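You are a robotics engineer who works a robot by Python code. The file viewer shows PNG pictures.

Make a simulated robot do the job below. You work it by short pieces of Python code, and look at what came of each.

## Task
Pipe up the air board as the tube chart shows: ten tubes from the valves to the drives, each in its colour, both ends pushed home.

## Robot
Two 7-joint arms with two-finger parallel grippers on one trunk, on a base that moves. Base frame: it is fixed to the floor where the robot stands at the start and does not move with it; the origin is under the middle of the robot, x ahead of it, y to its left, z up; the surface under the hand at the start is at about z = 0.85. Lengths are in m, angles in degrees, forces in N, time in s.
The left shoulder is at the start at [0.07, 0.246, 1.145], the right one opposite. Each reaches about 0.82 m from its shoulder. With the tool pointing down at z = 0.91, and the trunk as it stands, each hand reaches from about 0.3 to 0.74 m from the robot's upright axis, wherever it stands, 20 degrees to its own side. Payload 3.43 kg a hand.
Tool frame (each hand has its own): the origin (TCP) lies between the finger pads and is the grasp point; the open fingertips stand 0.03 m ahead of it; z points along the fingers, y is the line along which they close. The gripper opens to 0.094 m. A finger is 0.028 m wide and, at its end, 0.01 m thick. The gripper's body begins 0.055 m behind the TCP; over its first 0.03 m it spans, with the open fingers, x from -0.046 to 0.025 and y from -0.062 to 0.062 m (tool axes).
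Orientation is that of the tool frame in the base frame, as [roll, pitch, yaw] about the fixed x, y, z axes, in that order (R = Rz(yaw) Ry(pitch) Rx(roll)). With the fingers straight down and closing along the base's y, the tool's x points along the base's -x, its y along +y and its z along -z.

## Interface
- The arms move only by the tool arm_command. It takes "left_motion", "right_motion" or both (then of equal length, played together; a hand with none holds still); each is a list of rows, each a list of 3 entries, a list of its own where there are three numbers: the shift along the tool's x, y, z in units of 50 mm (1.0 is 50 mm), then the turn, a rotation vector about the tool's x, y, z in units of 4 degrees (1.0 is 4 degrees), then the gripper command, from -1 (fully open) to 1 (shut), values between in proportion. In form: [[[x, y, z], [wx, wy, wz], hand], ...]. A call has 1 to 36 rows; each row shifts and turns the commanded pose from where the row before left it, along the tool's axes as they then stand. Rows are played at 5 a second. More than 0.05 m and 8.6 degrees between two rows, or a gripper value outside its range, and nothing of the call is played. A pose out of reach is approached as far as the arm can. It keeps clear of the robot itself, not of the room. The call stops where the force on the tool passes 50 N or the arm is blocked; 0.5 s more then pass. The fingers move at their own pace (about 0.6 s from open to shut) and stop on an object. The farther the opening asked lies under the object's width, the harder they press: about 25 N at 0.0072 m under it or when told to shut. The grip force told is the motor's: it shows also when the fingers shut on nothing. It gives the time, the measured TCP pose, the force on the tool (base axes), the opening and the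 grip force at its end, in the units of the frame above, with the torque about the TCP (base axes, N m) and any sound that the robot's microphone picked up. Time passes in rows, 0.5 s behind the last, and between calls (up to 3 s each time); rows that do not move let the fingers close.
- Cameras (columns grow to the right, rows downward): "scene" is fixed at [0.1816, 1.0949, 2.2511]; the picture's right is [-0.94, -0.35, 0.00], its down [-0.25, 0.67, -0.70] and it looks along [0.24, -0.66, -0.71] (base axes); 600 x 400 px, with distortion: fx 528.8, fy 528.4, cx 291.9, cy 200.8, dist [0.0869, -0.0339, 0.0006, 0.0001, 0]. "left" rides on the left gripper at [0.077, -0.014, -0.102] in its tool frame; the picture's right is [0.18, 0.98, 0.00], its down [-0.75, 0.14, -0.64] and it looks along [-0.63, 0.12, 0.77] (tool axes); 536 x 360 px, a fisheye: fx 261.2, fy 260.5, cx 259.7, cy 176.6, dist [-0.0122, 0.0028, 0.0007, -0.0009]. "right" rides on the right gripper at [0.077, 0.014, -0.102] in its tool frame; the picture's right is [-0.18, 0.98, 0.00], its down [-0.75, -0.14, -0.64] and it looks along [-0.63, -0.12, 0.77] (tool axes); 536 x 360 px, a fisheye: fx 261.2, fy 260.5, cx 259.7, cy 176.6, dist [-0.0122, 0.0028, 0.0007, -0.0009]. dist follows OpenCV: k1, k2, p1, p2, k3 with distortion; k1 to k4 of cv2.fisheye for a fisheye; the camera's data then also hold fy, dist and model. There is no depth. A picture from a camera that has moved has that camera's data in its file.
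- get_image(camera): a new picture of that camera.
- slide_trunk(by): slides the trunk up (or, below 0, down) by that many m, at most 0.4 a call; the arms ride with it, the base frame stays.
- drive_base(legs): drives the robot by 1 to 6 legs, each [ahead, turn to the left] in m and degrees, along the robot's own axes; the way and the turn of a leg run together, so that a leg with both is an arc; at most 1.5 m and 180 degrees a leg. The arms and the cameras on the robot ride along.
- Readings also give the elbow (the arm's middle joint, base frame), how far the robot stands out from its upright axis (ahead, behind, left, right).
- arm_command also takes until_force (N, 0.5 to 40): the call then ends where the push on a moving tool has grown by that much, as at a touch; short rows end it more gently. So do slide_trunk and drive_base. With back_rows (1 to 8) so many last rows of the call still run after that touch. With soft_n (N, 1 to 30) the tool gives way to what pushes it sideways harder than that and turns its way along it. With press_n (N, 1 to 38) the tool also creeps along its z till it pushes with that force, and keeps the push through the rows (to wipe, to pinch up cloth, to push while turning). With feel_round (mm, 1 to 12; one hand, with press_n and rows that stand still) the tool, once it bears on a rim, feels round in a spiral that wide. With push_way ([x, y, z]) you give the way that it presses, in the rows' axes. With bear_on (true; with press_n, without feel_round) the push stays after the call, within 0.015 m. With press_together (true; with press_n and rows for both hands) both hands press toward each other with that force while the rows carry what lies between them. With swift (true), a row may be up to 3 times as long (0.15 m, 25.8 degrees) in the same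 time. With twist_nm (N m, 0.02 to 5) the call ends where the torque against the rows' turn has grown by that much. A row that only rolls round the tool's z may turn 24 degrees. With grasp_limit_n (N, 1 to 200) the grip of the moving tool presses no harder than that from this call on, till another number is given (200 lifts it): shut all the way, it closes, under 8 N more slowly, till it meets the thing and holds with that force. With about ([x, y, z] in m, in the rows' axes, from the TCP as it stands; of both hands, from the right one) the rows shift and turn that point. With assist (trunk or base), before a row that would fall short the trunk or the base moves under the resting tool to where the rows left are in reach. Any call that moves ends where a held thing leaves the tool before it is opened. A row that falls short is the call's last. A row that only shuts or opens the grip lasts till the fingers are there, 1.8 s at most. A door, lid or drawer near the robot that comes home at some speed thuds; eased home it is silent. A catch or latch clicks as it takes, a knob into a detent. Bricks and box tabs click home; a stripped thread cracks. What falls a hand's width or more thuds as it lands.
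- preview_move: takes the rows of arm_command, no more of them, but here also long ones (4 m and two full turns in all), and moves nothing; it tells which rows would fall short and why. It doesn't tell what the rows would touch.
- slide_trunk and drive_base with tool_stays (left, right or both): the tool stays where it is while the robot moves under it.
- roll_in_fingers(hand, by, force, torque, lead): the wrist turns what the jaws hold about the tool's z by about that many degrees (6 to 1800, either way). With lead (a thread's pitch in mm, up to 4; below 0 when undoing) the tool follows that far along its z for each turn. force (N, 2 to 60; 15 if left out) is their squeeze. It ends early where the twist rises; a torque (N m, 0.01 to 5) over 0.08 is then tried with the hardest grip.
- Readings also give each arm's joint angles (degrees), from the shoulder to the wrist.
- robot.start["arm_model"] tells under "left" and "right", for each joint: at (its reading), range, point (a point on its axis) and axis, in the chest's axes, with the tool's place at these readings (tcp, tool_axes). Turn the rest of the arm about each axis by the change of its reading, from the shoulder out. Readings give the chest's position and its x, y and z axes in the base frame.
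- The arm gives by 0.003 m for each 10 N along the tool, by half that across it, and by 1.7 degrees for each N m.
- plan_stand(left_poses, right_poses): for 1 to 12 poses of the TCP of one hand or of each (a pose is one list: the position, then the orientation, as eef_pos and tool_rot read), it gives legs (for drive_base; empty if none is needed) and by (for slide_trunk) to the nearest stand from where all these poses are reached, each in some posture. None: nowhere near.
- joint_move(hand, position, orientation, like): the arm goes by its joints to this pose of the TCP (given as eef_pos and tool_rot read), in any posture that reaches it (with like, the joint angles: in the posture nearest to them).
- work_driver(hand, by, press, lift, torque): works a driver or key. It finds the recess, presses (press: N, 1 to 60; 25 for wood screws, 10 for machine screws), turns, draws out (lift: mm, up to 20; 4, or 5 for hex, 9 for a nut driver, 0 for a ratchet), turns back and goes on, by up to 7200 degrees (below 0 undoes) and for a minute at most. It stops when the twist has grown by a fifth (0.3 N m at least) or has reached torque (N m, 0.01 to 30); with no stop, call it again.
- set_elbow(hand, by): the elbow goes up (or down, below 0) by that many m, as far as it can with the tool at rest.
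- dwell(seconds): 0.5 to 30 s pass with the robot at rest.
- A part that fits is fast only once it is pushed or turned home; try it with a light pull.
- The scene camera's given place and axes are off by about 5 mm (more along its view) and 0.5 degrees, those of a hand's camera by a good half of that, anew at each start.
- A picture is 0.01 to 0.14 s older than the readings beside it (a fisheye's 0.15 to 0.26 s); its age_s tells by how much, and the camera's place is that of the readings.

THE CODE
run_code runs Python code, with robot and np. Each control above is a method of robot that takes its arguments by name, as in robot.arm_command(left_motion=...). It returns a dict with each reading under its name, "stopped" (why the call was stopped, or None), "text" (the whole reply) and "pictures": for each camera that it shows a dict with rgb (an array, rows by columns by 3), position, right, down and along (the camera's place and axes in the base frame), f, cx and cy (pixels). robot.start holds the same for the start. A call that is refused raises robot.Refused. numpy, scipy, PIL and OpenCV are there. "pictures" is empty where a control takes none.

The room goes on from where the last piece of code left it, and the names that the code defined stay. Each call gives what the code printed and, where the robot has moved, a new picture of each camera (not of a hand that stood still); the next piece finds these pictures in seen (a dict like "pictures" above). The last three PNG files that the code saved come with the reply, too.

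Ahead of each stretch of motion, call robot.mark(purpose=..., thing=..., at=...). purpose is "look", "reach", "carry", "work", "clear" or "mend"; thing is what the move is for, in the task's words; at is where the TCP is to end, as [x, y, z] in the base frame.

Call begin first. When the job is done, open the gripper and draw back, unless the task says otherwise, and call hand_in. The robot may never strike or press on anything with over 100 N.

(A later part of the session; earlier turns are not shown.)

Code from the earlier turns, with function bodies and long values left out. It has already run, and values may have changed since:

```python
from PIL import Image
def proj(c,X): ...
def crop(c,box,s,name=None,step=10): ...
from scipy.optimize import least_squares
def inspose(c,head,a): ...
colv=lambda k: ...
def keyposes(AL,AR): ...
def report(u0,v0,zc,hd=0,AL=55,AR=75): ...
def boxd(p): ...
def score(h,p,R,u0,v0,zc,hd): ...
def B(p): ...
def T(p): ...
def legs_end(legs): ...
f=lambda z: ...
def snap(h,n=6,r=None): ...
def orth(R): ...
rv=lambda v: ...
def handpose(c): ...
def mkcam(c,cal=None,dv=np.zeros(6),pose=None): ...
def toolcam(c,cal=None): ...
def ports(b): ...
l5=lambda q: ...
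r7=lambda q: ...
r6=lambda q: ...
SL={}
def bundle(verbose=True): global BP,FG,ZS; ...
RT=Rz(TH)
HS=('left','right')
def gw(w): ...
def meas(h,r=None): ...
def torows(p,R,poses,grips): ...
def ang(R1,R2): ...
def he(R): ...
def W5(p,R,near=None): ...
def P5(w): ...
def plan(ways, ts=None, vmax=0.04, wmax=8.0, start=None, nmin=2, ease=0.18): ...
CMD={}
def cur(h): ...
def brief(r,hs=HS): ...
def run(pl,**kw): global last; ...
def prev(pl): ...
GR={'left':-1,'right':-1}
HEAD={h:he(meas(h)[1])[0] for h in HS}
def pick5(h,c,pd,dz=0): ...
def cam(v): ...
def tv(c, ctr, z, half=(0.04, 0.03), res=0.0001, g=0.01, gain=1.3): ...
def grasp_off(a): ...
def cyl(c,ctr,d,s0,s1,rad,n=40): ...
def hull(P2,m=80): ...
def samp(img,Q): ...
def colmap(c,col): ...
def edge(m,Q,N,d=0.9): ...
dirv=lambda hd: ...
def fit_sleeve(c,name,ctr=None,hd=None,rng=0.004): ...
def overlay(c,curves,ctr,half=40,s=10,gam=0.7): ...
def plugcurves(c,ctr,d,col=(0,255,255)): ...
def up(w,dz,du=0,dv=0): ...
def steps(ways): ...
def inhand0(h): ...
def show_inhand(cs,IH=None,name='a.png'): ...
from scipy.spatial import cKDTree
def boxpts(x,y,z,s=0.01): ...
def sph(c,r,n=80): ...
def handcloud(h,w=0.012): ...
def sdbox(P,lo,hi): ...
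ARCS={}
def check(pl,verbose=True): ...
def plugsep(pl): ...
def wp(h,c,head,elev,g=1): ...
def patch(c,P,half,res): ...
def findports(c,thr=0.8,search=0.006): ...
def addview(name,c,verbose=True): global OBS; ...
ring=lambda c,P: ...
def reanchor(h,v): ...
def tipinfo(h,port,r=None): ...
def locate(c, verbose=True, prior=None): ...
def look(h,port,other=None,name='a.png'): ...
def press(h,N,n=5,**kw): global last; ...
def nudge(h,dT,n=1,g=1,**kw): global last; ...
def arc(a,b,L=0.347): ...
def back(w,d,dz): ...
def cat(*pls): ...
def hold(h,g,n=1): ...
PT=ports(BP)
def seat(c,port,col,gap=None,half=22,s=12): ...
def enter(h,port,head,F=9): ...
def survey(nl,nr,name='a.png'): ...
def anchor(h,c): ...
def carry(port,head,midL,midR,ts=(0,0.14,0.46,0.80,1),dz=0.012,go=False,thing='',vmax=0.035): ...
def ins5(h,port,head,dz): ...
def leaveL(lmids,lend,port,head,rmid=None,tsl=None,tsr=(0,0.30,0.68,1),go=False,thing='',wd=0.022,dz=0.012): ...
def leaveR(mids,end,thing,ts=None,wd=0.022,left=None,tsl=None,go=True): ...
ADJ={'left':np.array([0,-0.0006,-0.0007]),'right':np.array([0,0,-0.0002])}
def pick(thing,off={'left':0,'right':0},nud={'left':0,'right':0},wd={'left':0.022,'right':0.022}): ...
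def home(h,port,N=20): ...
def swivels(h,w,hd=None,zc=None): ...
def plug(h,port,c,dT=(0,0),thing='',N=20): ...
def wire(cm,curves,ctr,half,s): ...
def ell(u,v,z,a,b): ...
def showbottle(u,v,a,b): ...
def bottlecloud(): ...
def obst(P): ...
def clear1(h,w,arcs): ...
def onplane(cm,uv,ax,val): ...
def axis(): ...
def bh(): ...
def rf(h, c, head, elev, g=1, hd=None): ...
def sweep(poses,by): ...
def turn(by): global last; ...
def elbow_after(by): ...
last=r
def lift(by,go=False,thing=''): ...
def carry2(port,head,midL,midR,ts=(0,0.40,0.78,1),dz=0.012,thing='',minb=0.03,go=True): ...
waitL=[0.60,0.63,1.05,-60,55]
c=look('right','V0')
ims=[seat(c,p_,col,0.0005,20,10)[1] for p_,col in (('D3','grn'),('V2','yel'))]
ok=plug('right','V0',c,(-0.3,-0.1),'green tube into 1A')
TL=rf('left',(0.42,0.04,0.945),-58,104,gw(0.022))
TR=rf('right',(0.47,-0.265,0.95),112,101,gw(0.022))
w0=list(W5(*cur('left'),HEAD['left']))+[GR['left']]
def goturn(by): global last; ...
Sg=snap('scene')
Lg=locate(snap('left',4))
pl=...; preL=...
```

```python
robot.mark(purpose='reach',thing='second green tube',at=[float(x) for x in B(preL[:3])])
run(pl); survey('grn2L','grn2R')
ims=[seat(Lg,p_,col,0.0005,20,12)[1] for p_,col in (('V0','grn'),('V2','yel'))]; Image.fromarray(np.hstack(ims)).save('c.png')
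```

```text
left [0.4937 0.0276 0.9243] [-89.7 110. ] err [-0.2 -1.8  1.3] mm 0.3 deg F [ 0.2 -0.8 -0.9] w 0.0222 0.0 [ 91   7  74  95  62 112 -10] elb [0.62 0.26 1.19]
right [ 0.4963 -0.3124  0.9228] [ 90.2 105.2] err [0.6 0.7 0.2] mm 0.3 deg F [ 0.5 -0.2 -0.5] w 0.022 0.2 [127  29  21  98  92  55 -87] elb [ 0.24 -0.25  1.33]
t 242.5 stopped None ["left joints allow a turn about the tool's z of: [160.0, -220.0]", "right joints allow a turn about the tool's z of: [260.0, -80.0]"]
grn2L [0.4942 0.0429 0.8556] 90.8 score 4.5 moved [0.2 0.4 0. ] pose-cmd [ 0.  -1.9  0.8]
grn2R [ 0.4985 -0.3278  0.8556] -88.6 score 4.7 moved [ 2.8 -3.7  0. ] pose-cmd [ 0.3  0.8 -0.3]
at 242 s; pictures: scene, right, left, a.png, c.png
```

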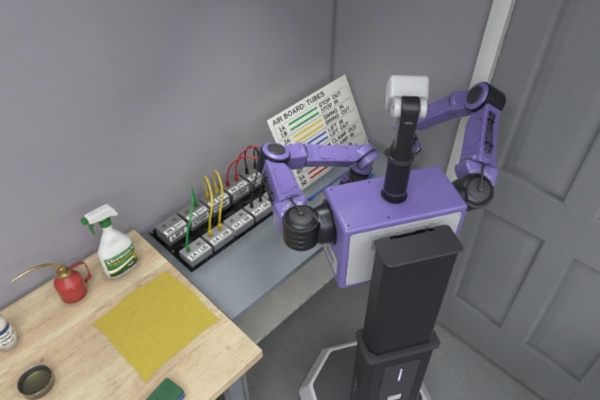

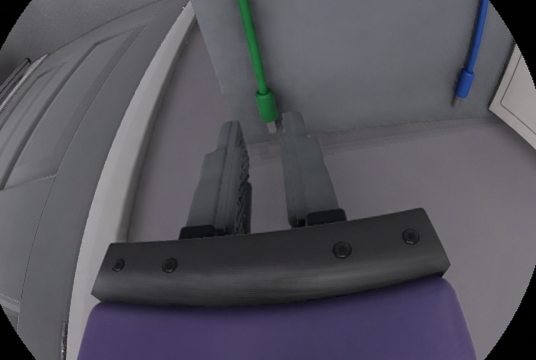

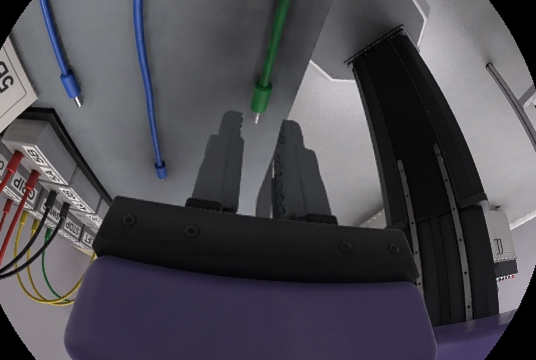

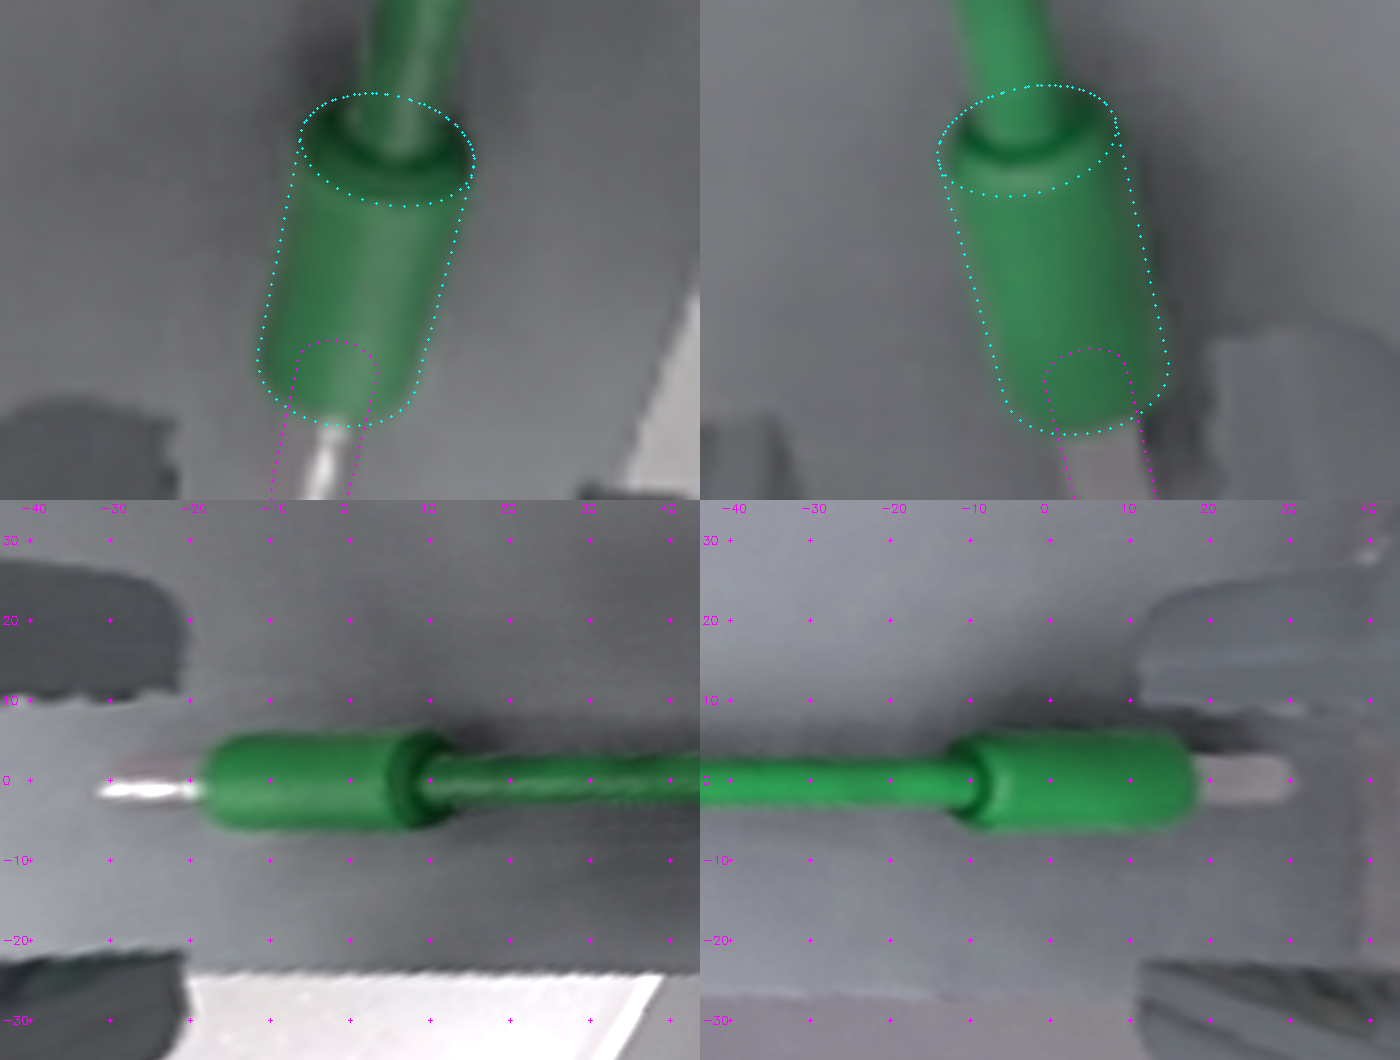

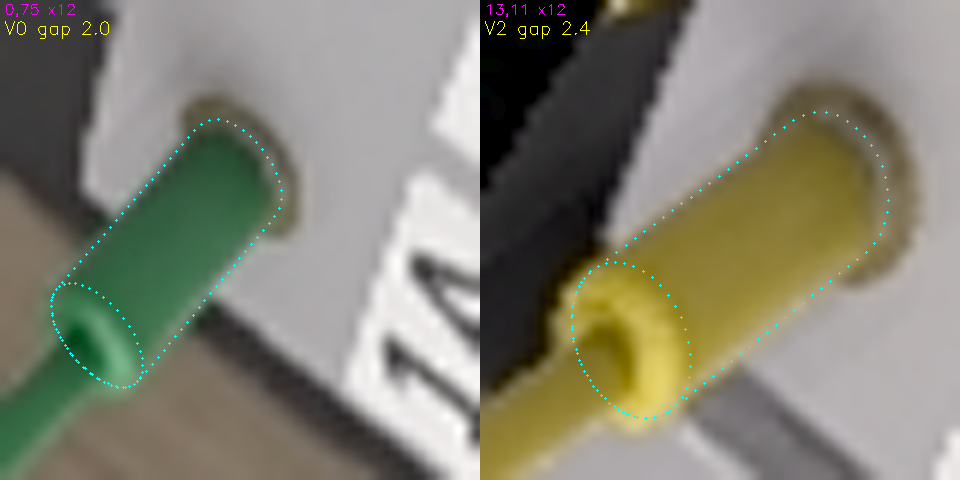

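```python
ADJ['left']=np.array([0,0.0,-0.0005])
ok=pick('second green tube'); print(ok)
show_inhand([snap('left',4),snap('right',4)])
if ok:
    o2=lift(41,True,'second green tube')
    if min(elbow_after(a)[1] for a in (0,10,20,30))>-0.285 and min(v[0] for k,v in o2.items() if 'arc' in k or 'chart' in k)>0.015:
        turn(41)
```

```text
left [0.4944 0.0308 0.8824] [-89.3 110.1] err [ 0.   1.  -0.1] mm 0.1 deg F [ 0.7 -0.   2.9] w 0.0222 0.1 [ 86   6  72  93  60 108  -8] elb [0.62 0.26 1.17]
right [ 0.4979 -0.3163  0.8833] [ 91.1 104.7] err [-0.3  0.1  0.7] mm 0.5 deg F [-0.8  1.   0.2] w 0.022 0.0 [120  29  22  94  90  52 -86] elb [ 0.26 -0.26  1.31]
t 243.9 stopped None ["left joints allow a turn about the tool's z of: [160.0, -220.0]", "right joints allow a turn about the tool's z of: [260.0, -80.0]"]
left [0.4944 0.0306 0.8824] [-89.2 110. ] err [ 0.   0.8 -0.1] mm 0.0 deg F [0.9 1.1 4. ] w 0.0109 24.8 [ 86   6  72  93  60 108  -8] elb [0.62 0.26 1.17]
right [ 0.4977 -0.3163  0.8829] [ 91.1 104.7] err [-0.6  0.1  0.3] mm 0.5 deg F [ 0.3 -0.2  0.6] w 0.0112 24.5 [120  29  22  94  90  52 -86] elb [ 0.26 -0.26  1.31]
t 244.7 stopped None ["left joints allow a turn about the tool's z of: [160.0, -220.0]", "right joints allow a turn about the tool's z of: [260.0, -80.0]"]
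True
8 rows {'l-fing-table': (0.012, 1), 'r-body-rwall': (0.025, 1), 'r-fing-table': (0.013, 1), 'hands': (0.083, 1)}
sep [0.347, 0.345, 0.339, 0.332, 0.329, 0.329, 0.332, 0.334]
8 every row is in reach
sweep {'r-arc-5B': (0.038, 12)}
left [0.6237 0.0932 0.9789] [-116.8   94.2] err [ 1.5  2.  -1. ] mm 0.4 deg F [-0.6  0.1  0. ] w 0.0109 24.8 [101  37  74 109  64  99 -46] elb [0.65 0.41 1.24]
right [ 0.4641 -0.2158  0.9786] [63.1 95.9] err [-1.1 -1.4  0.2] mm 0.5 deg F [-0.5 -0.3  0.3] w 0.0112 25.6 [138  32  26 112 101  64 -62] elb [ 0.21 -0.24  1.37]
t 246.9 stopped None ["left joints allow a turn about the tool's z of: [130.0, -270.0]", "right joints allow a turn about the tool's z of: [260.0, -110.0]"]
[array([ 0.213, -0.244,  1.368]), array([ 0.294, -0.231,  1.368]), array([ 0.371, -0.204,  1.368]), array([ 0.511, -0.107,  1.368])] [0.523, 0.272, 0.465, 0.465]
left [0.5996 0.4186 0.979 ] [-75.5  94.1]  F [ 0.9  1.  -0.4] w 0.0109 24.8 [100  36  74 109  63  99 -46] elb [0.41 0.67 1.24]
right [0.6824 0.0823 0.977 ] [104.5  95.9]  F [-0.1 -0.9  0. ] w 0.0112 25.1 [138  31  25 112 101  63 -62] elb [ 0.51 -0.1   1.37]
t 249.6 stopped None []
base heading 11.5 [0.18  0.223] [0.523, 0.272, 0.465, 0.461]
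at 250 s; pictures: scene, right, left, a.png
```

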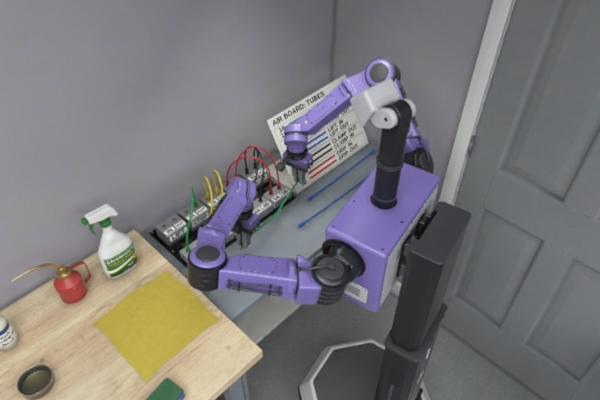

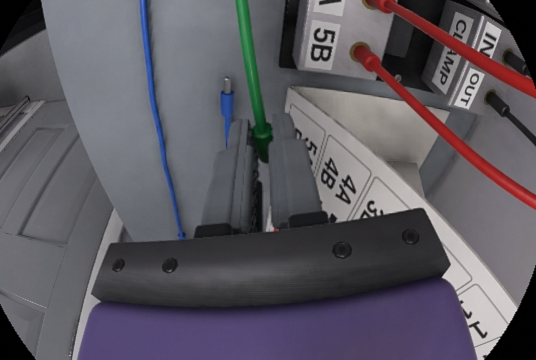

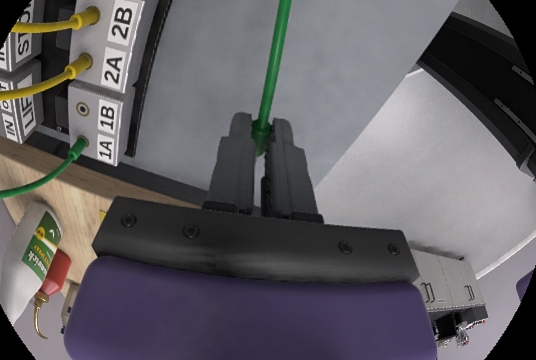

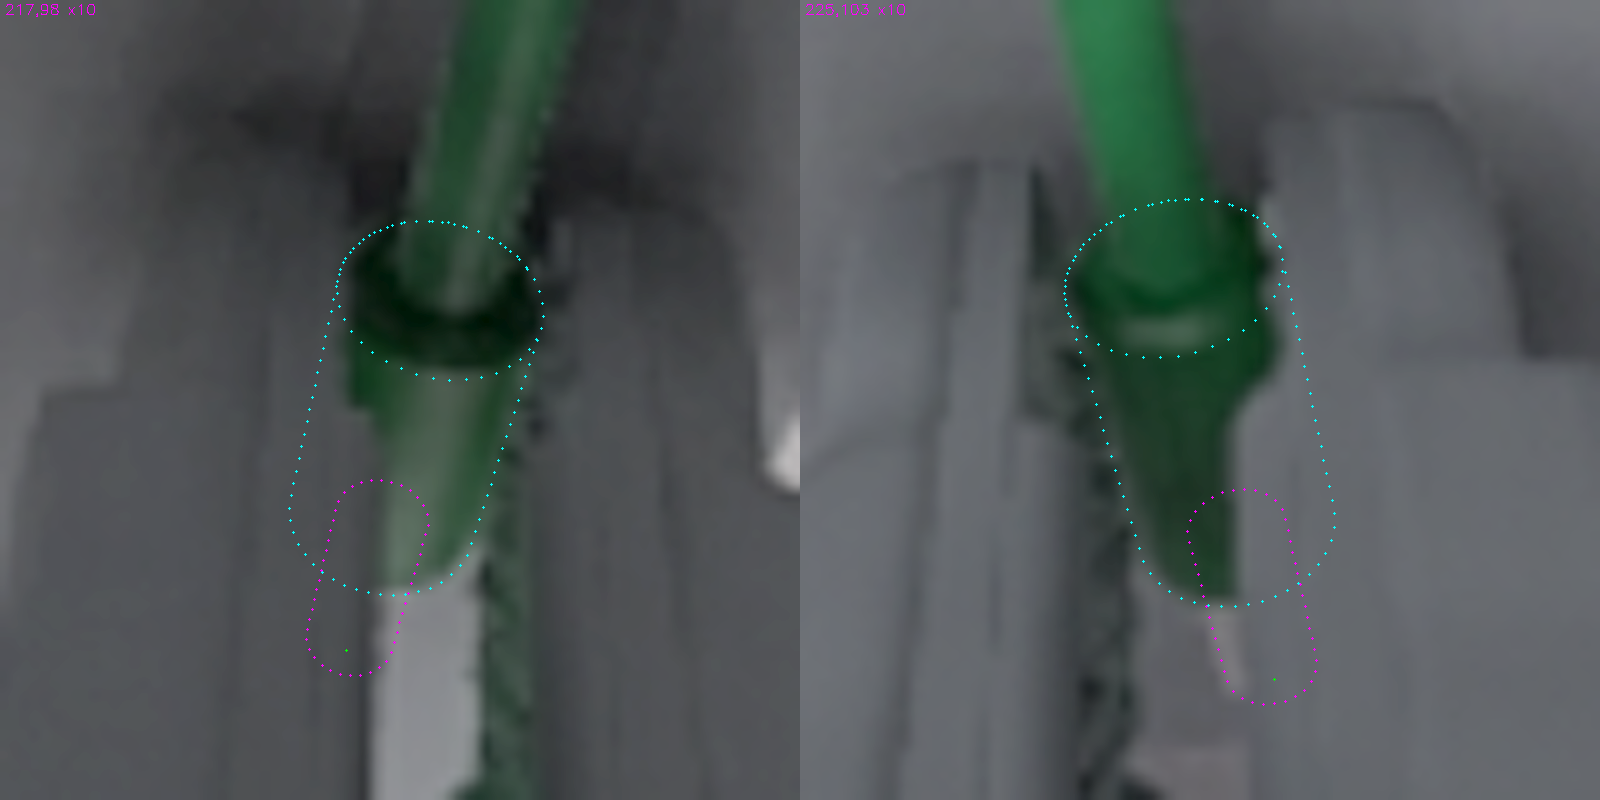

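```python
Lh=locate(snap('left',10)); Rh=locate(snap('right',10)); Sh=mkcam(snap('scene',10))
ims=[seat(Lh,p_,col,0.0005,18,12)[1] for p_,col in (('V0','grn'),('V2','yel'),('V3','yel'))]+[seat(Rh,'V9','red',0.0005,18,12)[1]]; Image.fromarray(np.hstack(ims)).save('a.png')
cu=[(ARCS[k][:50],(255,0,255)) for k in ('1A','2A','2B')]
Image.fromarray(np.hstack([wire(Lh,cu,(100,110),110,4),wire(Sh,cu,(200,215),55,8)])).save('b.png')
```

```text
left ports ['V1'] shift [ 0.6 -0.1  0.3] res 0.09
right ports [] shift [0. 0. 0.] res None
at 250 s; pictures: a.png, b.png
```

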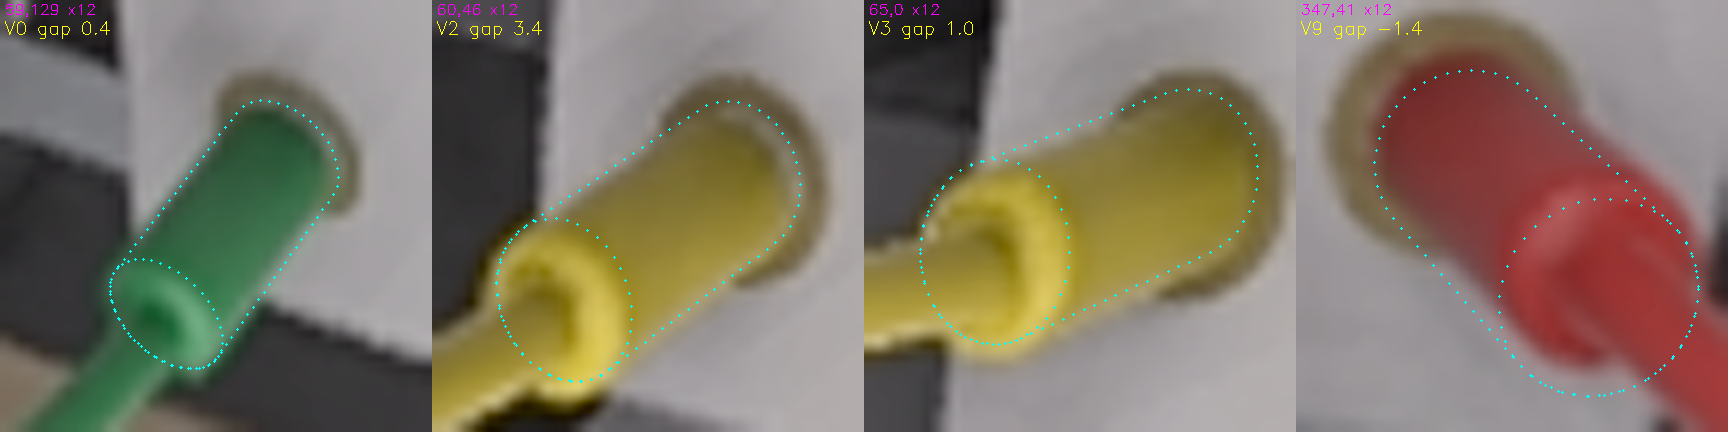

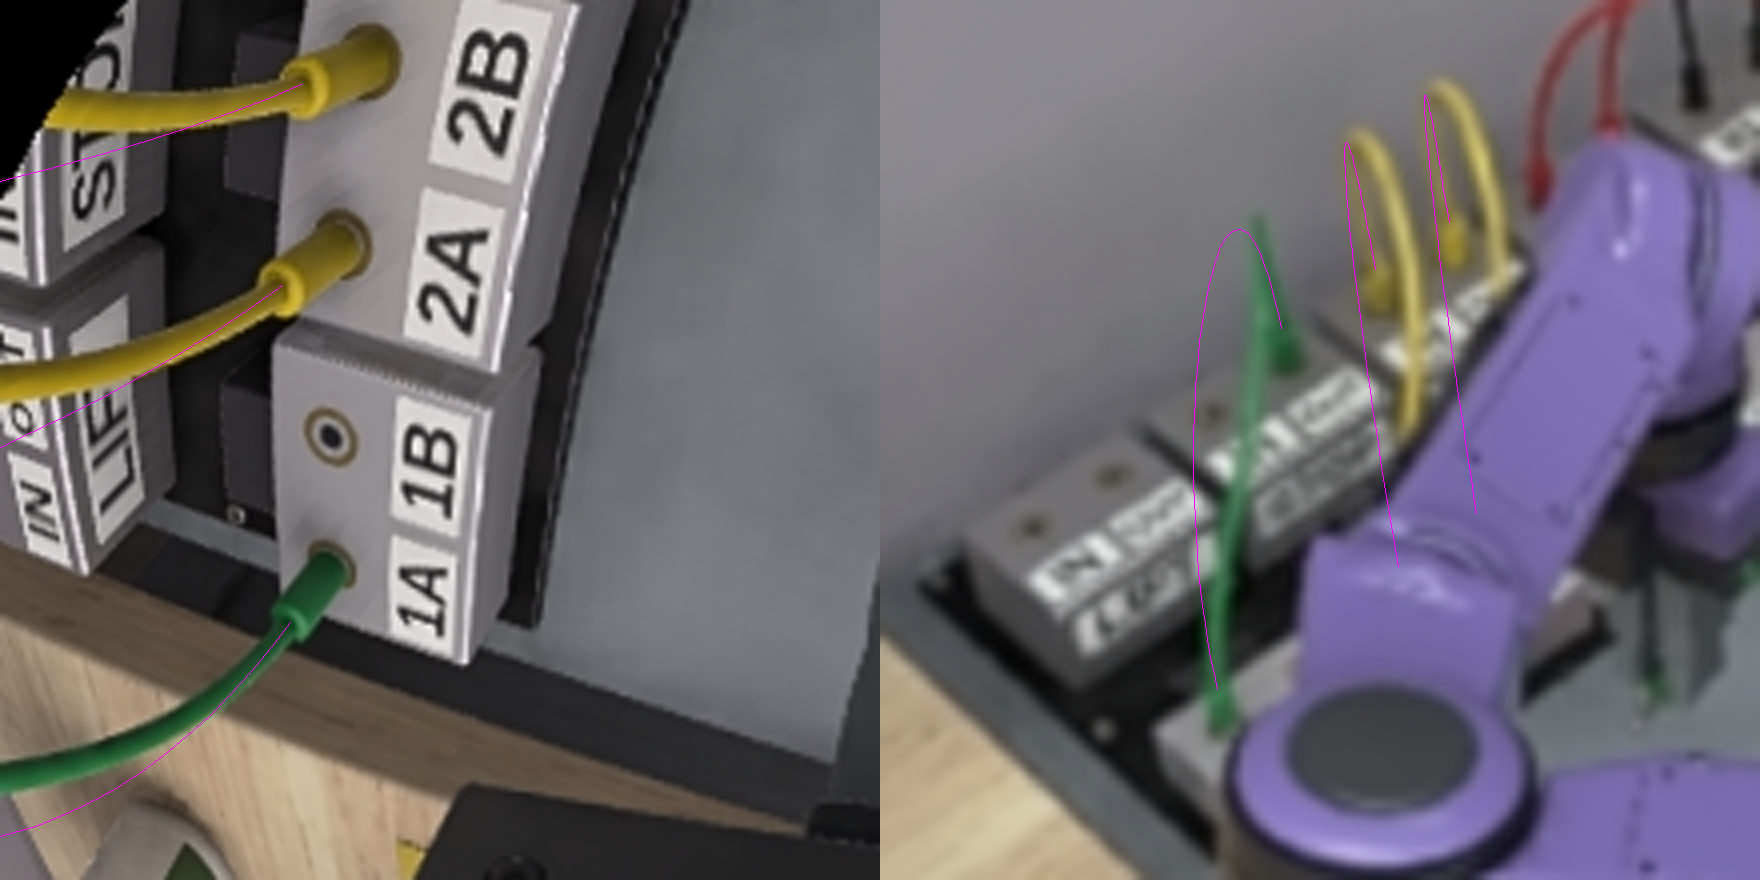

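```python
tt=np.linspace(0,1,50)[:,None]; bump=16*tt**2*(1-tt)**2
base_=arc('D3','V0')
def shape(x): return base_[:50]+bump*x[:3]+bump*(2*tt-1)*x[3:6]
pL=np.array([(290,622),(250,670),(200,710),(150,738),(100,758),(50,771),(0,780)])/4-0.4
pS=(np.array([(1228,600),(1240,500),(1252,400),(1260,300),(1258,218),(1272,280)])-[880,0])/8-0.45+[145,160]
def dcur(P,Q):
    Qf=np.c_[np.interp(np.linspace(0,49,500),np.arange(50),Q[:,0]),np.interp(np.linspace(0,49,500),np.arange(50),Q[:,1])]; return cKDTree(Qf).query(P)[0]
def res(x):
    C=shape(x); return np.r_[dcur(pL,proj(Lh,C@RT.T))/1.0,dcur(pS,proj(Sh,C@RT.T))/0.4,(np.linalg.norm(np.diff(C,axis=0),axis=1).sum()-0.347)/0.002,x/0.02]
s=least_squares(res,np.array([-0.01,-0.015,0,0,0,0.]),x_scale=0.01); print(s.x.round(4),np.abs(s.fun).max().round(2))
ARCS['1A']=np.vstack([shape(s.x),base_[50:]])
for hd in (-44,-48,-52,-55):
    print(hd,[clear1('left',ins5('left','D2',hd,dz),{'1A':ARCS['1A']}) for dz in (-0.015,0.012,0.05)])
mR=[((0.655,0.255,0.975),75,52),((0.665,0.40,0.98),40,18),((0.685,0.45,0.96),30,15)]
for mL in ([((0.66,0.56,1.0),-62,55),((0.835,0.525,1.02),-48,25)],[((0.66,0.55,1.03),-62,55),((0.85,0.50,1.05),-50,25)],[((0.66,0.55,1.04),-60,55),((0.865,0.485,1.04),-49,23)]):
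    carry2('D2',-52,mL,mR,go=False)
```

```text
[-0.0066 -0.0237  0.0007 -0.0071 -0.0238 -0.0063] 3.44
-44 [{'1A': -0.001, 'bottle': 0.072, 'bench': 0.046}, {'1A': 0.001, 'bottle': 0.075, 'bench': 0.069}, {'1A': 0.0, 'bottle': 0.085, 'bench': 0.101}]
-48 [{'1A': 0.0, 'bottle': 0.058, 'bench': 0.045}, {'1A': 0.001, 'bottle': 0.061, 'bench': 0.065}, {'1A': 0.0, 'bottle': 0.073, 'bench': 0.099}]
-52 [{'1A': -0.0, 'bottle': 0.044, 'bench': 0.041}, {'1A': -0.0, 'bottle': 0.048, 'bench': 0.062}, {'1A': -0.001, 'bottle': 0.059, 'bench': 0.096}]
-55 [{'1A': -0.0, 'bottle': 0.034, 'bench': 0.039}, {'1A': 0.001, 'bottle': 0.038, 'bench': 0.061}, {'1A': -0.001, 'bottle': 0.049, 'bench': 0.095}]
20 rows {'l-fing-drives': (0.029, 20), 'l-far': (0.029, 20), 'l-arc-1A': (-0.0, 20), 'hands': (0.081, 20)}
sep [0.338, 0.34, 0.342, 0.341, 0.338, 0.331, 0.32, 0.303, 0.282, 0.261, 0.244, 0.23, 0.22, 0.215, 0.214, 0.21, 0.202, 0.198, 0.197, 0.198]
every row is in reach bottle (0.04, 16)
20 rows {'l-fing-drives': (0.029, 20), 'l-far': (0.029, 20), 'l-arc-1A': (-0.001, 19), 'hands': (0.081, 20)}
sep [0.337, 0.339, 0.34, 0.338, 0.334, 0.326, 0.314, 0.297, 0.275, 0.255, 0.238, 0.225, 0.219, 0.218, 0.221, 0.216, 0.208, 0.202, 0.199, 0.198]
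every row is in reach bottle (0.043, 16)
19 rows {'l-fing-drives': (0.029, 19), 'l-far': (0.029, 19), 'l-arc-1A': (-0.001, 17), 'hands': (0.081, 19)}
sep [0.338, 0.34, 0.341, 0.34, 0.336, 0.327, 0.314, 0.295, 0.272, 0.25, 0.233, 0.222, 0.219, 0.222, 0.225, 0.214, 0.205, 0.2, 0.198]
every row is in reach bottle (0.046, 15)
at 250 s; pictures: scene
```

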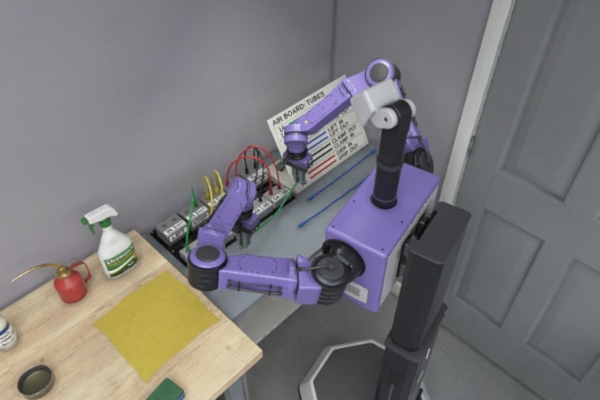

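```python
def pen(h,pose,A_):
    p,R=pose; Q=(A_@RT.T-p)@R
    d=np.min([sdbox(Q,(-0.025,-0.06,-0.115),(0.025,0.06,-0.055)),sdbox(Q,(-0.046,-0.025,-0.11),(-0.02,0.025,-0.06)),sdbox(Q,(-0.014,-0.026,-0.055),(0.014,0.026,0.03)),
      np.maximum(np.hypot(Q[:,0],Q[:,1])-0.036,np.abs(Q[:,2]+0.15)-0.04),np.linalg.norm(Q-[0,0,-0.19],axis=1)-0.05],axis=0)-0.003
    i=d.argmin(); return round(float(d[i])*1000),(Q[i]*1000).round().astype(int).tolist()
for hd in (-44,-48,-52,-55,-58):
    print(hd,[pen('left',P5(ins5('left','D2',hd,dz)),ARCS['1A']) for dz in (-0.015,0.012,0.05,0.09)])
for mL in ([((0.66,0.56,1.0),-62,55),((0.835,0.525,1.02),-48,25)],[((0.66,0.55,1.03),-62,55),((0.85,0.50,1.05),-50,25)],[((0.66,0.56,1.0),-62,55),((0.85,0.515,0.985),-46,23)]):
    pl=plan({'left':[wp('left',*m) for m in mL]+[ins5('left','D2',-54,0.012)+[1]],'right':[wp('right',*m) for m in mR]},ts=[0,0.4,0.78,1],vmax=0.035,wmax=7.5)
    print(check(pl,False)['l-body-bottle'],[pen('left',p_,ARCS['1A']) for p_ in pl['left']['poses'][8:]])
```

```text
-44 [(-6, [-8, 32, -123]), (-16, [12, 43, -101]), (-17, [-10, 46, -81]), (1, [-25, 49, -51])]
-48 [(-3, [25, 49, -113]), (-14, [-1, 49, -104]), (-10, [-15, 53, -81]), (2, [-29, 55, -52])]
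-52 [(-6, [18, 56, -112]), (-8, [-14, 55, -105]), (-4, [-20, 59, -80]), (4, [-28, 61, -48])]
-55 [(-3, [-4, 59, -115]), (-3, [-21, 60, -104]), (1, [16, 64, -55]), (8, [-32, 65, -49])]
-58 [(1, [-20, 64, -114]), (4, [-28, 66, -102]), (5, [17, 68, -52]), (8, [3, 37, 33])]
(0.04, 16) [(78, [39, -58, 100]), (67, [32, -39, 96]), (57, [23, -18, 90]), (47, [13, 4, 80]), (32, [-13, 23, 65]), (22, [-22, 44, 45]), (37, [-23, 65, 23]), (45, [-37, 72, -10]), (14, [-34, 68, -43]), (1, [-21, 64, -72]), (-3, [-19, 60, -93]), (-5, [-22, 58, -105])]
(0.041, 17) [(87, [37, -60, 111]), (76, [26, -40, 107]), (65, [14, -17, 98]), (51, [-15, 4, 84]), (34, [-20, 28, 66]), (28, [-25, 49, 46]), (38, [-14, 66, 35]), (35, [12, 61, 45]), (12, [-34, 69, -47]), (2, [-24, 65, -76]), (-3, [-22, 60, -96]), (-5, [-22, 58, -105])]
(0.033, 16) [(77, [40, -58, 99]), (63, [34, -37, 92]), (50, [17, -15, 83]), (33, [9, 8, 66]), (12, [-14, 28, 45]), (20, [-17, 49, 18]), (36, [-24, 64, -13]), (9, [-25, 69, -46]), (2, [-28, 63, -77]), (-3, [-24, 60, -96]), (-5, [-22, 58, -105])]
at 250 s; pictures: none, as the robot has not moved
```

```python
mL=[((0.66,0.55,1.03),-62,55),((0.85,0.50,1.045),-50,25)]
if carry2('D2',-54,mL,mR,thing='second green tube',minb=0.035):
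    c=look('left','D2','right'); crop(snap('scene'),(90,130,300,300),6,'c.png');
```

```text
20 rows {'l-fing-drives': (0.029, 20), 'l-far': (0.023, 20), 'l-arc-1A': (-0.001, 19), 'hands': (0.086, 20)}
sep [0.337, 0.339, 0.34, 0.338, 0.334, 0.326, 0.315, 0.298, 0.276, 0.256, 0.238, 0.225, 0.218, 0.216, 0.219, 0.216, 0.208, 0.202, 0.199, 0.198]
every row is in reach bottle (0.041, 17)
left [0.8654 0.4637 0.9633] [-54.2  21.3] err [-0.8 -1.2  1.4] mm 0.4 deg F [-0.4  1.   1.1] w 0.0109 25.0 [ 67  24 106  44 127  55 -98] elb [0.43 0.62 1.1 ]
right [0.662  0.4369 0.9705] [30.2 14.9] err [ 0.4  0.4 -0.5] mm 0.2 deg F [-0.2  0.   0.4] w 0.0112 24.6 [ 75  10  73 101 -33  88  76] elb [0.57 0.03 1.12]
t 254.7 stopped None ["left joints allow a turn about the tool's z of: [70.0, -280.0]", "right joints allow a turn about the tool's z of: [140.0, -150.0]"]
left ports ['V4', 'V5'] shift [ 0.1  0.3 -0.3] res 0.06
tip-port [-1.1 -0.7 12.3] axis [-0.018  0.015 -1.   ]
right ports ['D1', 'D2', 'V4', 'V5'] shift [-0.7 -0.4 -0.7] res 0.08
at 256 s; pictures: scene, right, left, a.png, c.png
```

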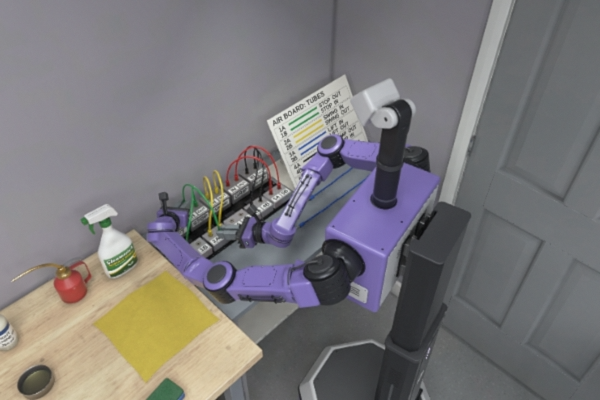

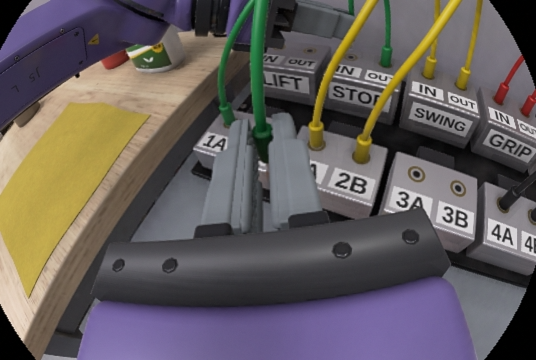

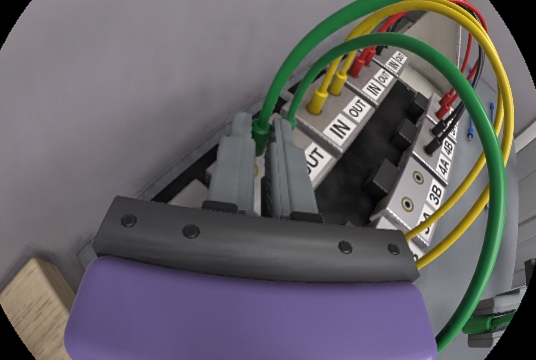

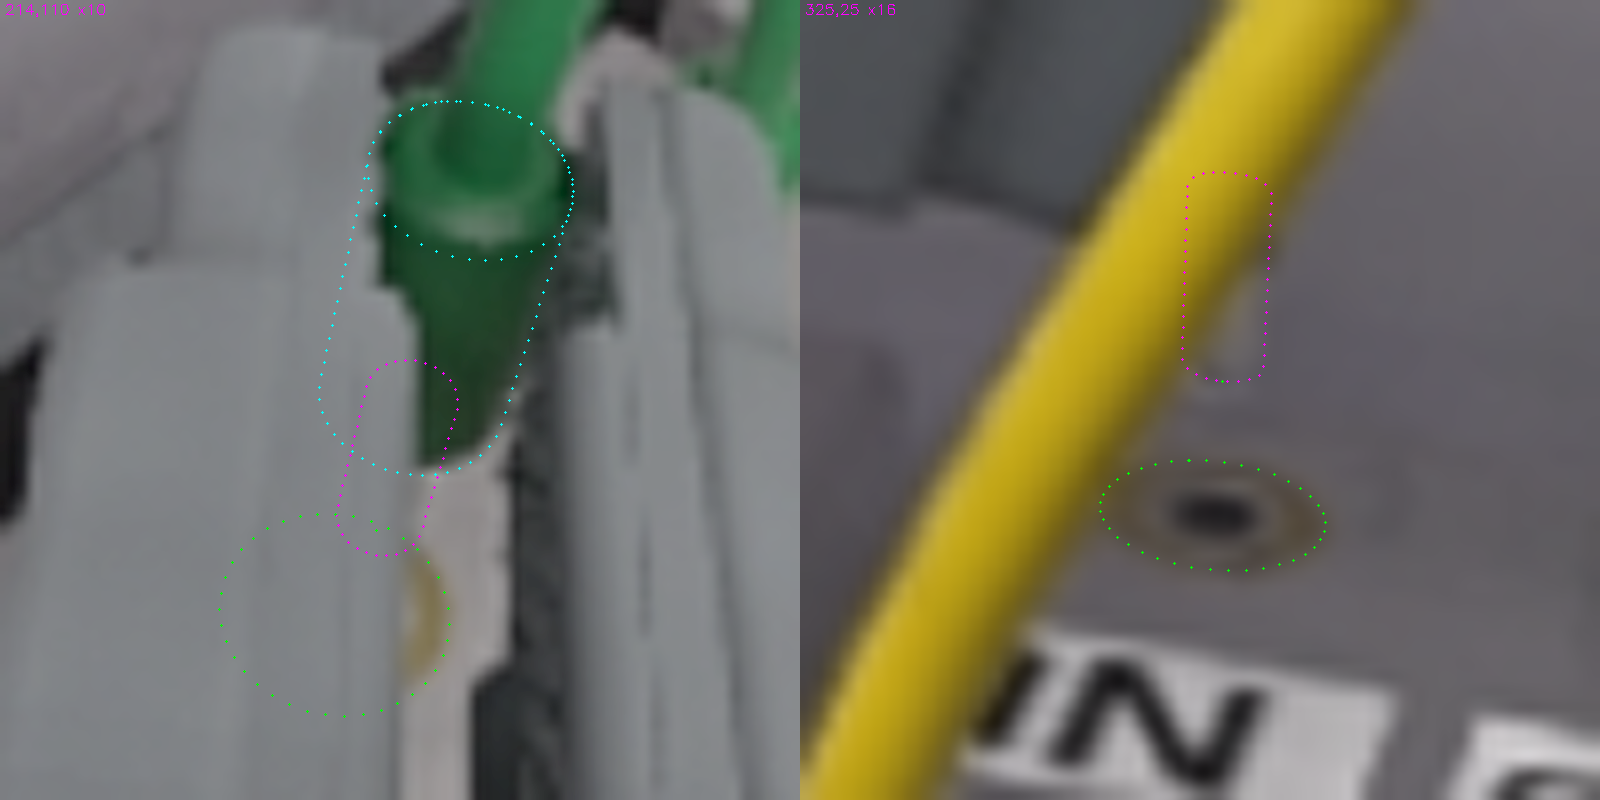

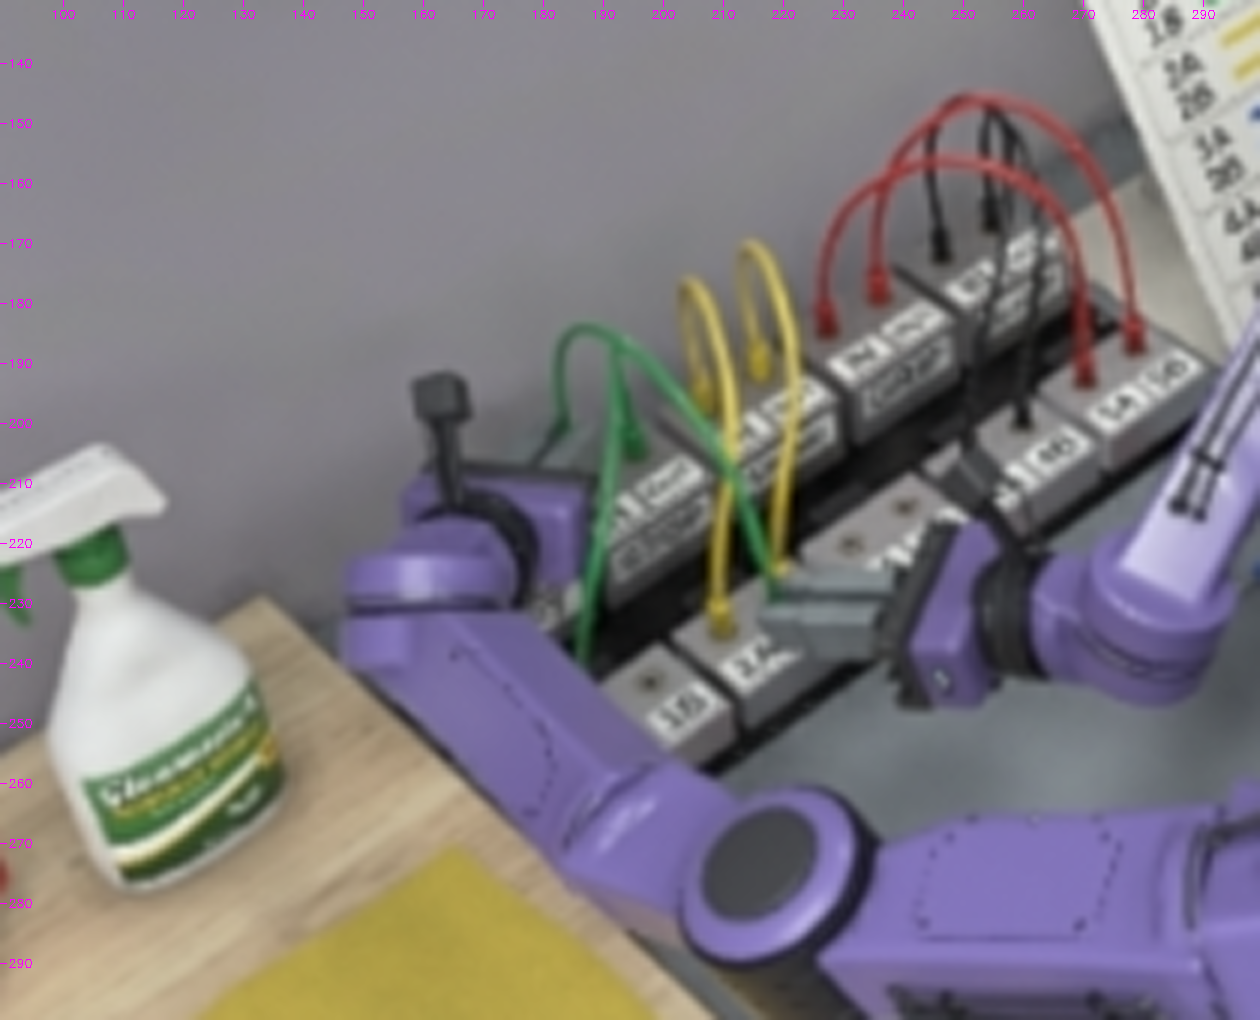

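```python
def gallery(c,items,name='c.png',half=16,s=12):
    ims=[seat(c,p_,col,0.0005,half,s)[1] for p_,col in items]
    while len(ims)%4: ims.append(np.zeros_like(ims[0]))
    Image.fromarray(np.vstack([np.hstack(ims[i:i+4]) for i in range(0,len(ims),4)])).save(name)
Rq=locate(snap('right',10)); gallery(Rq,(('V0','grn'),('V2','yel'),('V3','yel'),('V6','blk'),('D3','grn'),('D4','yel'),('D5','yel'),('D6','red')))
def home(h,port,N=20,pull=2.0):
    r=press(h,N,6); snapd='snap' in r['text']; fz=r[h+'_force'][2]; ctr,d=inhand0(h)
    print('snap',snapd)
    if not snapd: return False
    r=nudge(h,(0,0,(fz+pull)*0.0006),4); f2=r[h+'_force'][2]
    c=locate(snap(h,2),False); z2=T(c['P']+c['R']@(ctr+0.027*d)-PT[port])[2]
    print('pull',f2,'depth',round(z2*1000,1))
    CMD[h]=P5(ins5(h,port,HEAD[h],z2-f2*0.0006))
    return z2<-0.0135
ok=plug('left','D2',c,(0.1,0.0),'green tube into STOP IN'); print(ok)
```

```text
right ports ['D1', 'D2', 'V4', 'V5'] shift [-0.7 -0.3 -0.6] res 0.09
left [0.8669 0.4637 0.9442] [-53.7  21.1] err [ 0.6 -1.2  3.3] mm 0.4 deg F [-1.7 -1.6  3.7] w 0.0109 25.0 [  66   22  108   40  127   55 -102] elb [0.44 0.61 1.09]
t 261.7 stopped None ["left joints allow a turn about the tool's z of: [70.0, -280.0]"]
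entered [ 0.6 -0.7 -6.2]
left [0.8666 0.4629 0.9336] [-53.5  20.4]  F [-0.6  0.5 13.7] w 0.0109 24.5 [  65   20  109   36  128   57 -106] elb [0.44 0.6  1.09]
t 263.7 stopped None ["left joints allow a turn about the tool's z of: [70.0, -280.0]", 'heard: snap']
snap True
left [0.8677 0.4638 0.9348] [-54.   21.5]  F [-1.7 -1.  -5. ] w 0.0109 25.0 [  65   21  108   38  127   56 -103] elb [0.44 0.61 1.09]
t 265.1 stopped None ["left joints allow a turn about the tool's z of: [70.0, -280.0]"]
pull -5.0 depth -15.6
True
at 265 s; pictures: scene, left, c.png
```

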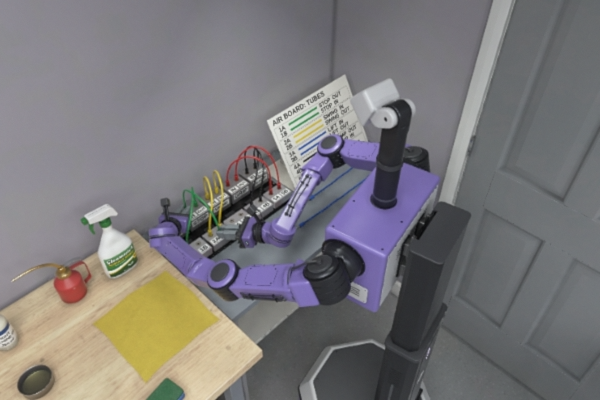

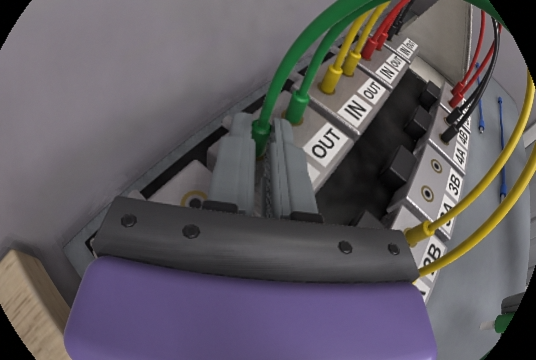

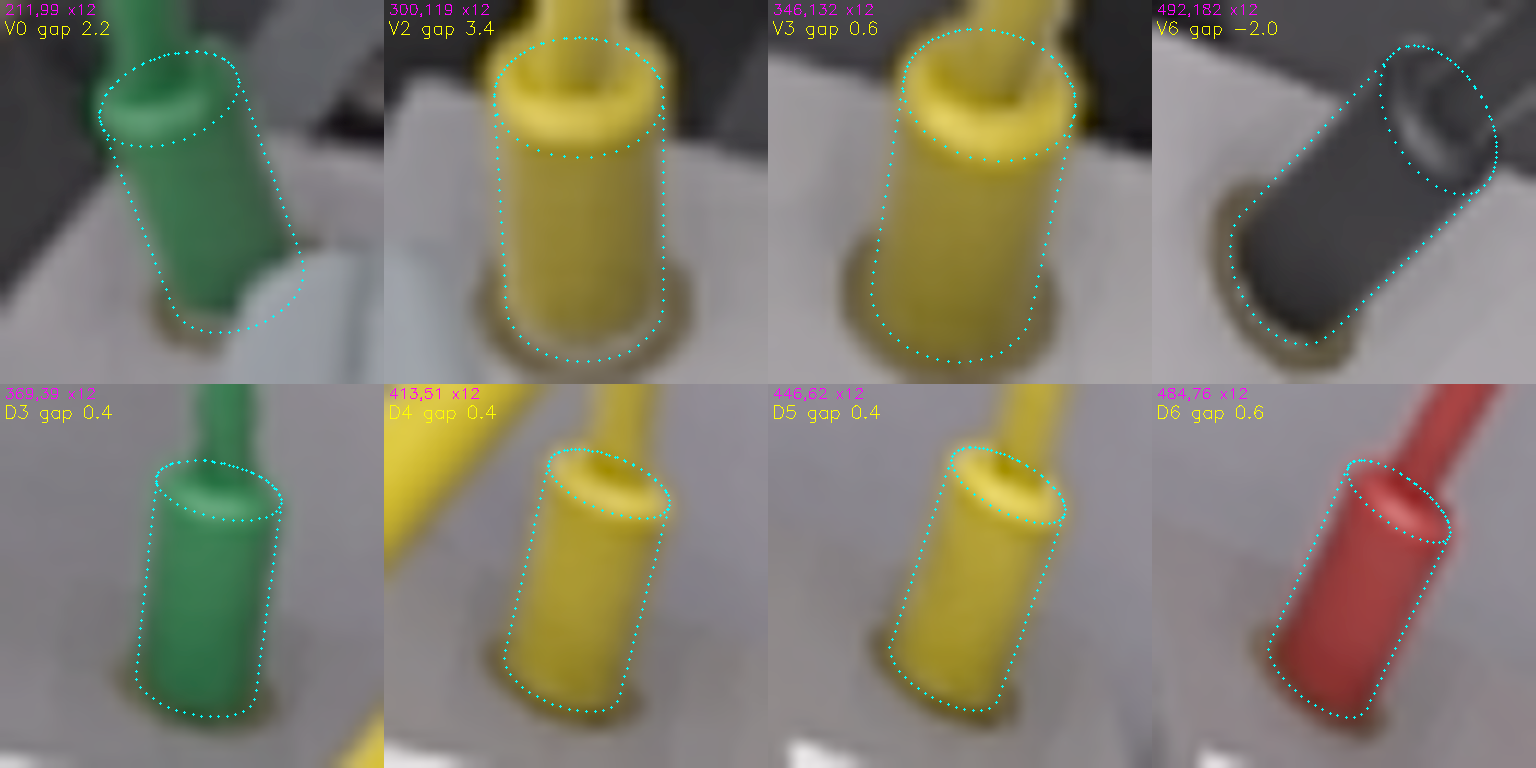

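```python
import inspect
print(CMD, HEAD, GR)
print(W5(*cur('left'),HEAD['left']), W5(*cur('right'),HEAD['right']))
```

```text
{'right': (array([0.78366863, 0.11872597, 0.97099776]), array([[ 0.25775385,  0.09063258,  0.96195046],
       [ 0.02345744, -0.9958844 ,  0.08754435],
       [ 0.96592583, -0.        , -0.25881905]])), 'left': (array([0.98135498, 0.05862727, 0.937306  ]), array([[ 0.07055587, -0.98095516,  0.18096644],
       [-0.35633317, -0.19423435, -0.91394731],
       [ 0.93169123, -0.        , -0.36325123]]))} {'left': np.float64(-54.0), 'right': np.float64(30.0)} {'left': 1, 'right': 1.0}
[  0.86626062   0.46485191   0.937306   -54.          21.3       ] [ 0.66159688  0.4364882   0.97099776 30.         15.        ]
at 265 s; pictures: none, as the robot has not moved
```

```python
pl,o=leaveL([[0.76,0.58,1.02,-52,30]],[0.60,0.63,1.05,-60,55],'V1',23,tsr=(0,0.55,0.82,1),tsl=[0,0.18,0.54,1],rmid=[((0.72,0.485,0.94),25,15)],thing='green tube 1B',go=False)
print(o['l-body-bottle'],o['hands'])
plugsep(pl)
```

```text
12 rows {'l-body-drives': (0.007, 1), 'l-fing-drives': (0.004, 1), 'l-far': (0.016, 1), 'l-arc-1A': (-0.001, 1), 'r-fing-valves': (0.029, 12), 'r-arc-2A': (0.021, 12), 'r-arc-1A': (0.015, 12), 'hands': (0.085, 4)}
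12 every row is in reach
(0.031, 4) (0.085, 4)
sep [0.201, 0.193, 0.178, 0.162, 0.153, 0.15, 0.146, 0.134, 0.139, 0.165, 0.19, 0.205]
at 265 s; pictures: scene
```

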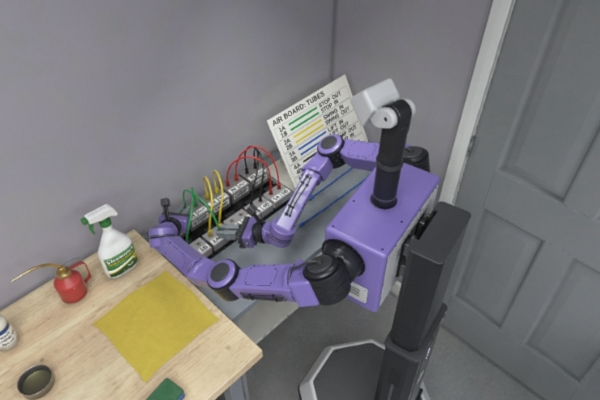

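```python
pl,o=leaveL([[0.76,0.575,1.02,-52,30]],[0.60,0.63,1.05,-60,55],'V1',23,tsr=(0,0.55,0.82,1),tsl=[0,0.18,0.54,1],rmid=[((0.72,0.485,0.94),25,15)],thing='green tube 1B',go=False)
print(o['l-body-bottle'])
if o['l-body-bottle'][0]>=0.03:
    pl,o=leaveL([[0.76,0.575,1.02,-52,30]],[0.60,0.63,1.05,-60,55],'V1',23,tsr=(0,0.55,0.82,1),tsl=[0,0.18,0.54,1],rmid=[((0.72,0.485,0.94),25,15)],thing='green tube 1B',go=True)
    c=look('right','V1','left')
```

```text
12 rows {'l-body-drives': (0.007, 1), 'l-fing-drives': (0.004, 1), 'l-far': (0.016, 1), 'l-arc-1A': (-0.001, 1), 'r-fing-valves': (0.029, 12), 'r-arc-2A': (0.021, 12), 'r-arc-1A': (0.015, 12), 'hands': (0.084, 4)}
12 every row is in reach
(0.032, 4)
12 rows {'l-body-drives': (0.007, 1), 'l-fing-drives': (0.004, 1), 'l-far': (0.016, 1), 'l-arc-1A': (-0.001, 1), 'r-fing-valves': (0.029, 12), 'r-arc-2A': (0.021, 12), 'r-arc-1A': (0.015, 12), 'hands': (0.084, 4)}
12 every row is in reach
left [0.6014 0.6294 1.0477] [-59.7  55. ] err [ 1.4 -0.6 -2.3] mm 0.3 deg F [0.8 0.6 0.1] w 0.0221 0.0 [ 86  82  94 106  94  80 -75] elb [0.21 0.77 1.2 ]
right [0.7278 0.4835 0.9411] [23.3 15.4] err [ 1.  -1.6  1.6] mm 0.3 deg F [ 0.1  0.2 -0.2] w 0.0112 24.7 [ 70  -3  76  74 -29  79  80] elb [0.55 0.09 1.1 ]
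t 268.9 stopped None ["left joints allow a turn about the tool's z of: [90.0, -240.0]", "right joints allow a turn about the tool's z of: [120.0, -150.0]"]
right ports ['D1', 'V4', 'V5'] shift [-0.4  0.9 -1.2] res 0.07
tip-port [-0.  -1.  12.3] axis [-0.007 -0.001 -1.   ]
left ports [] shift [0. 0. 0.] res None
at 269 s; pictures: scene, right, left, a.png
```

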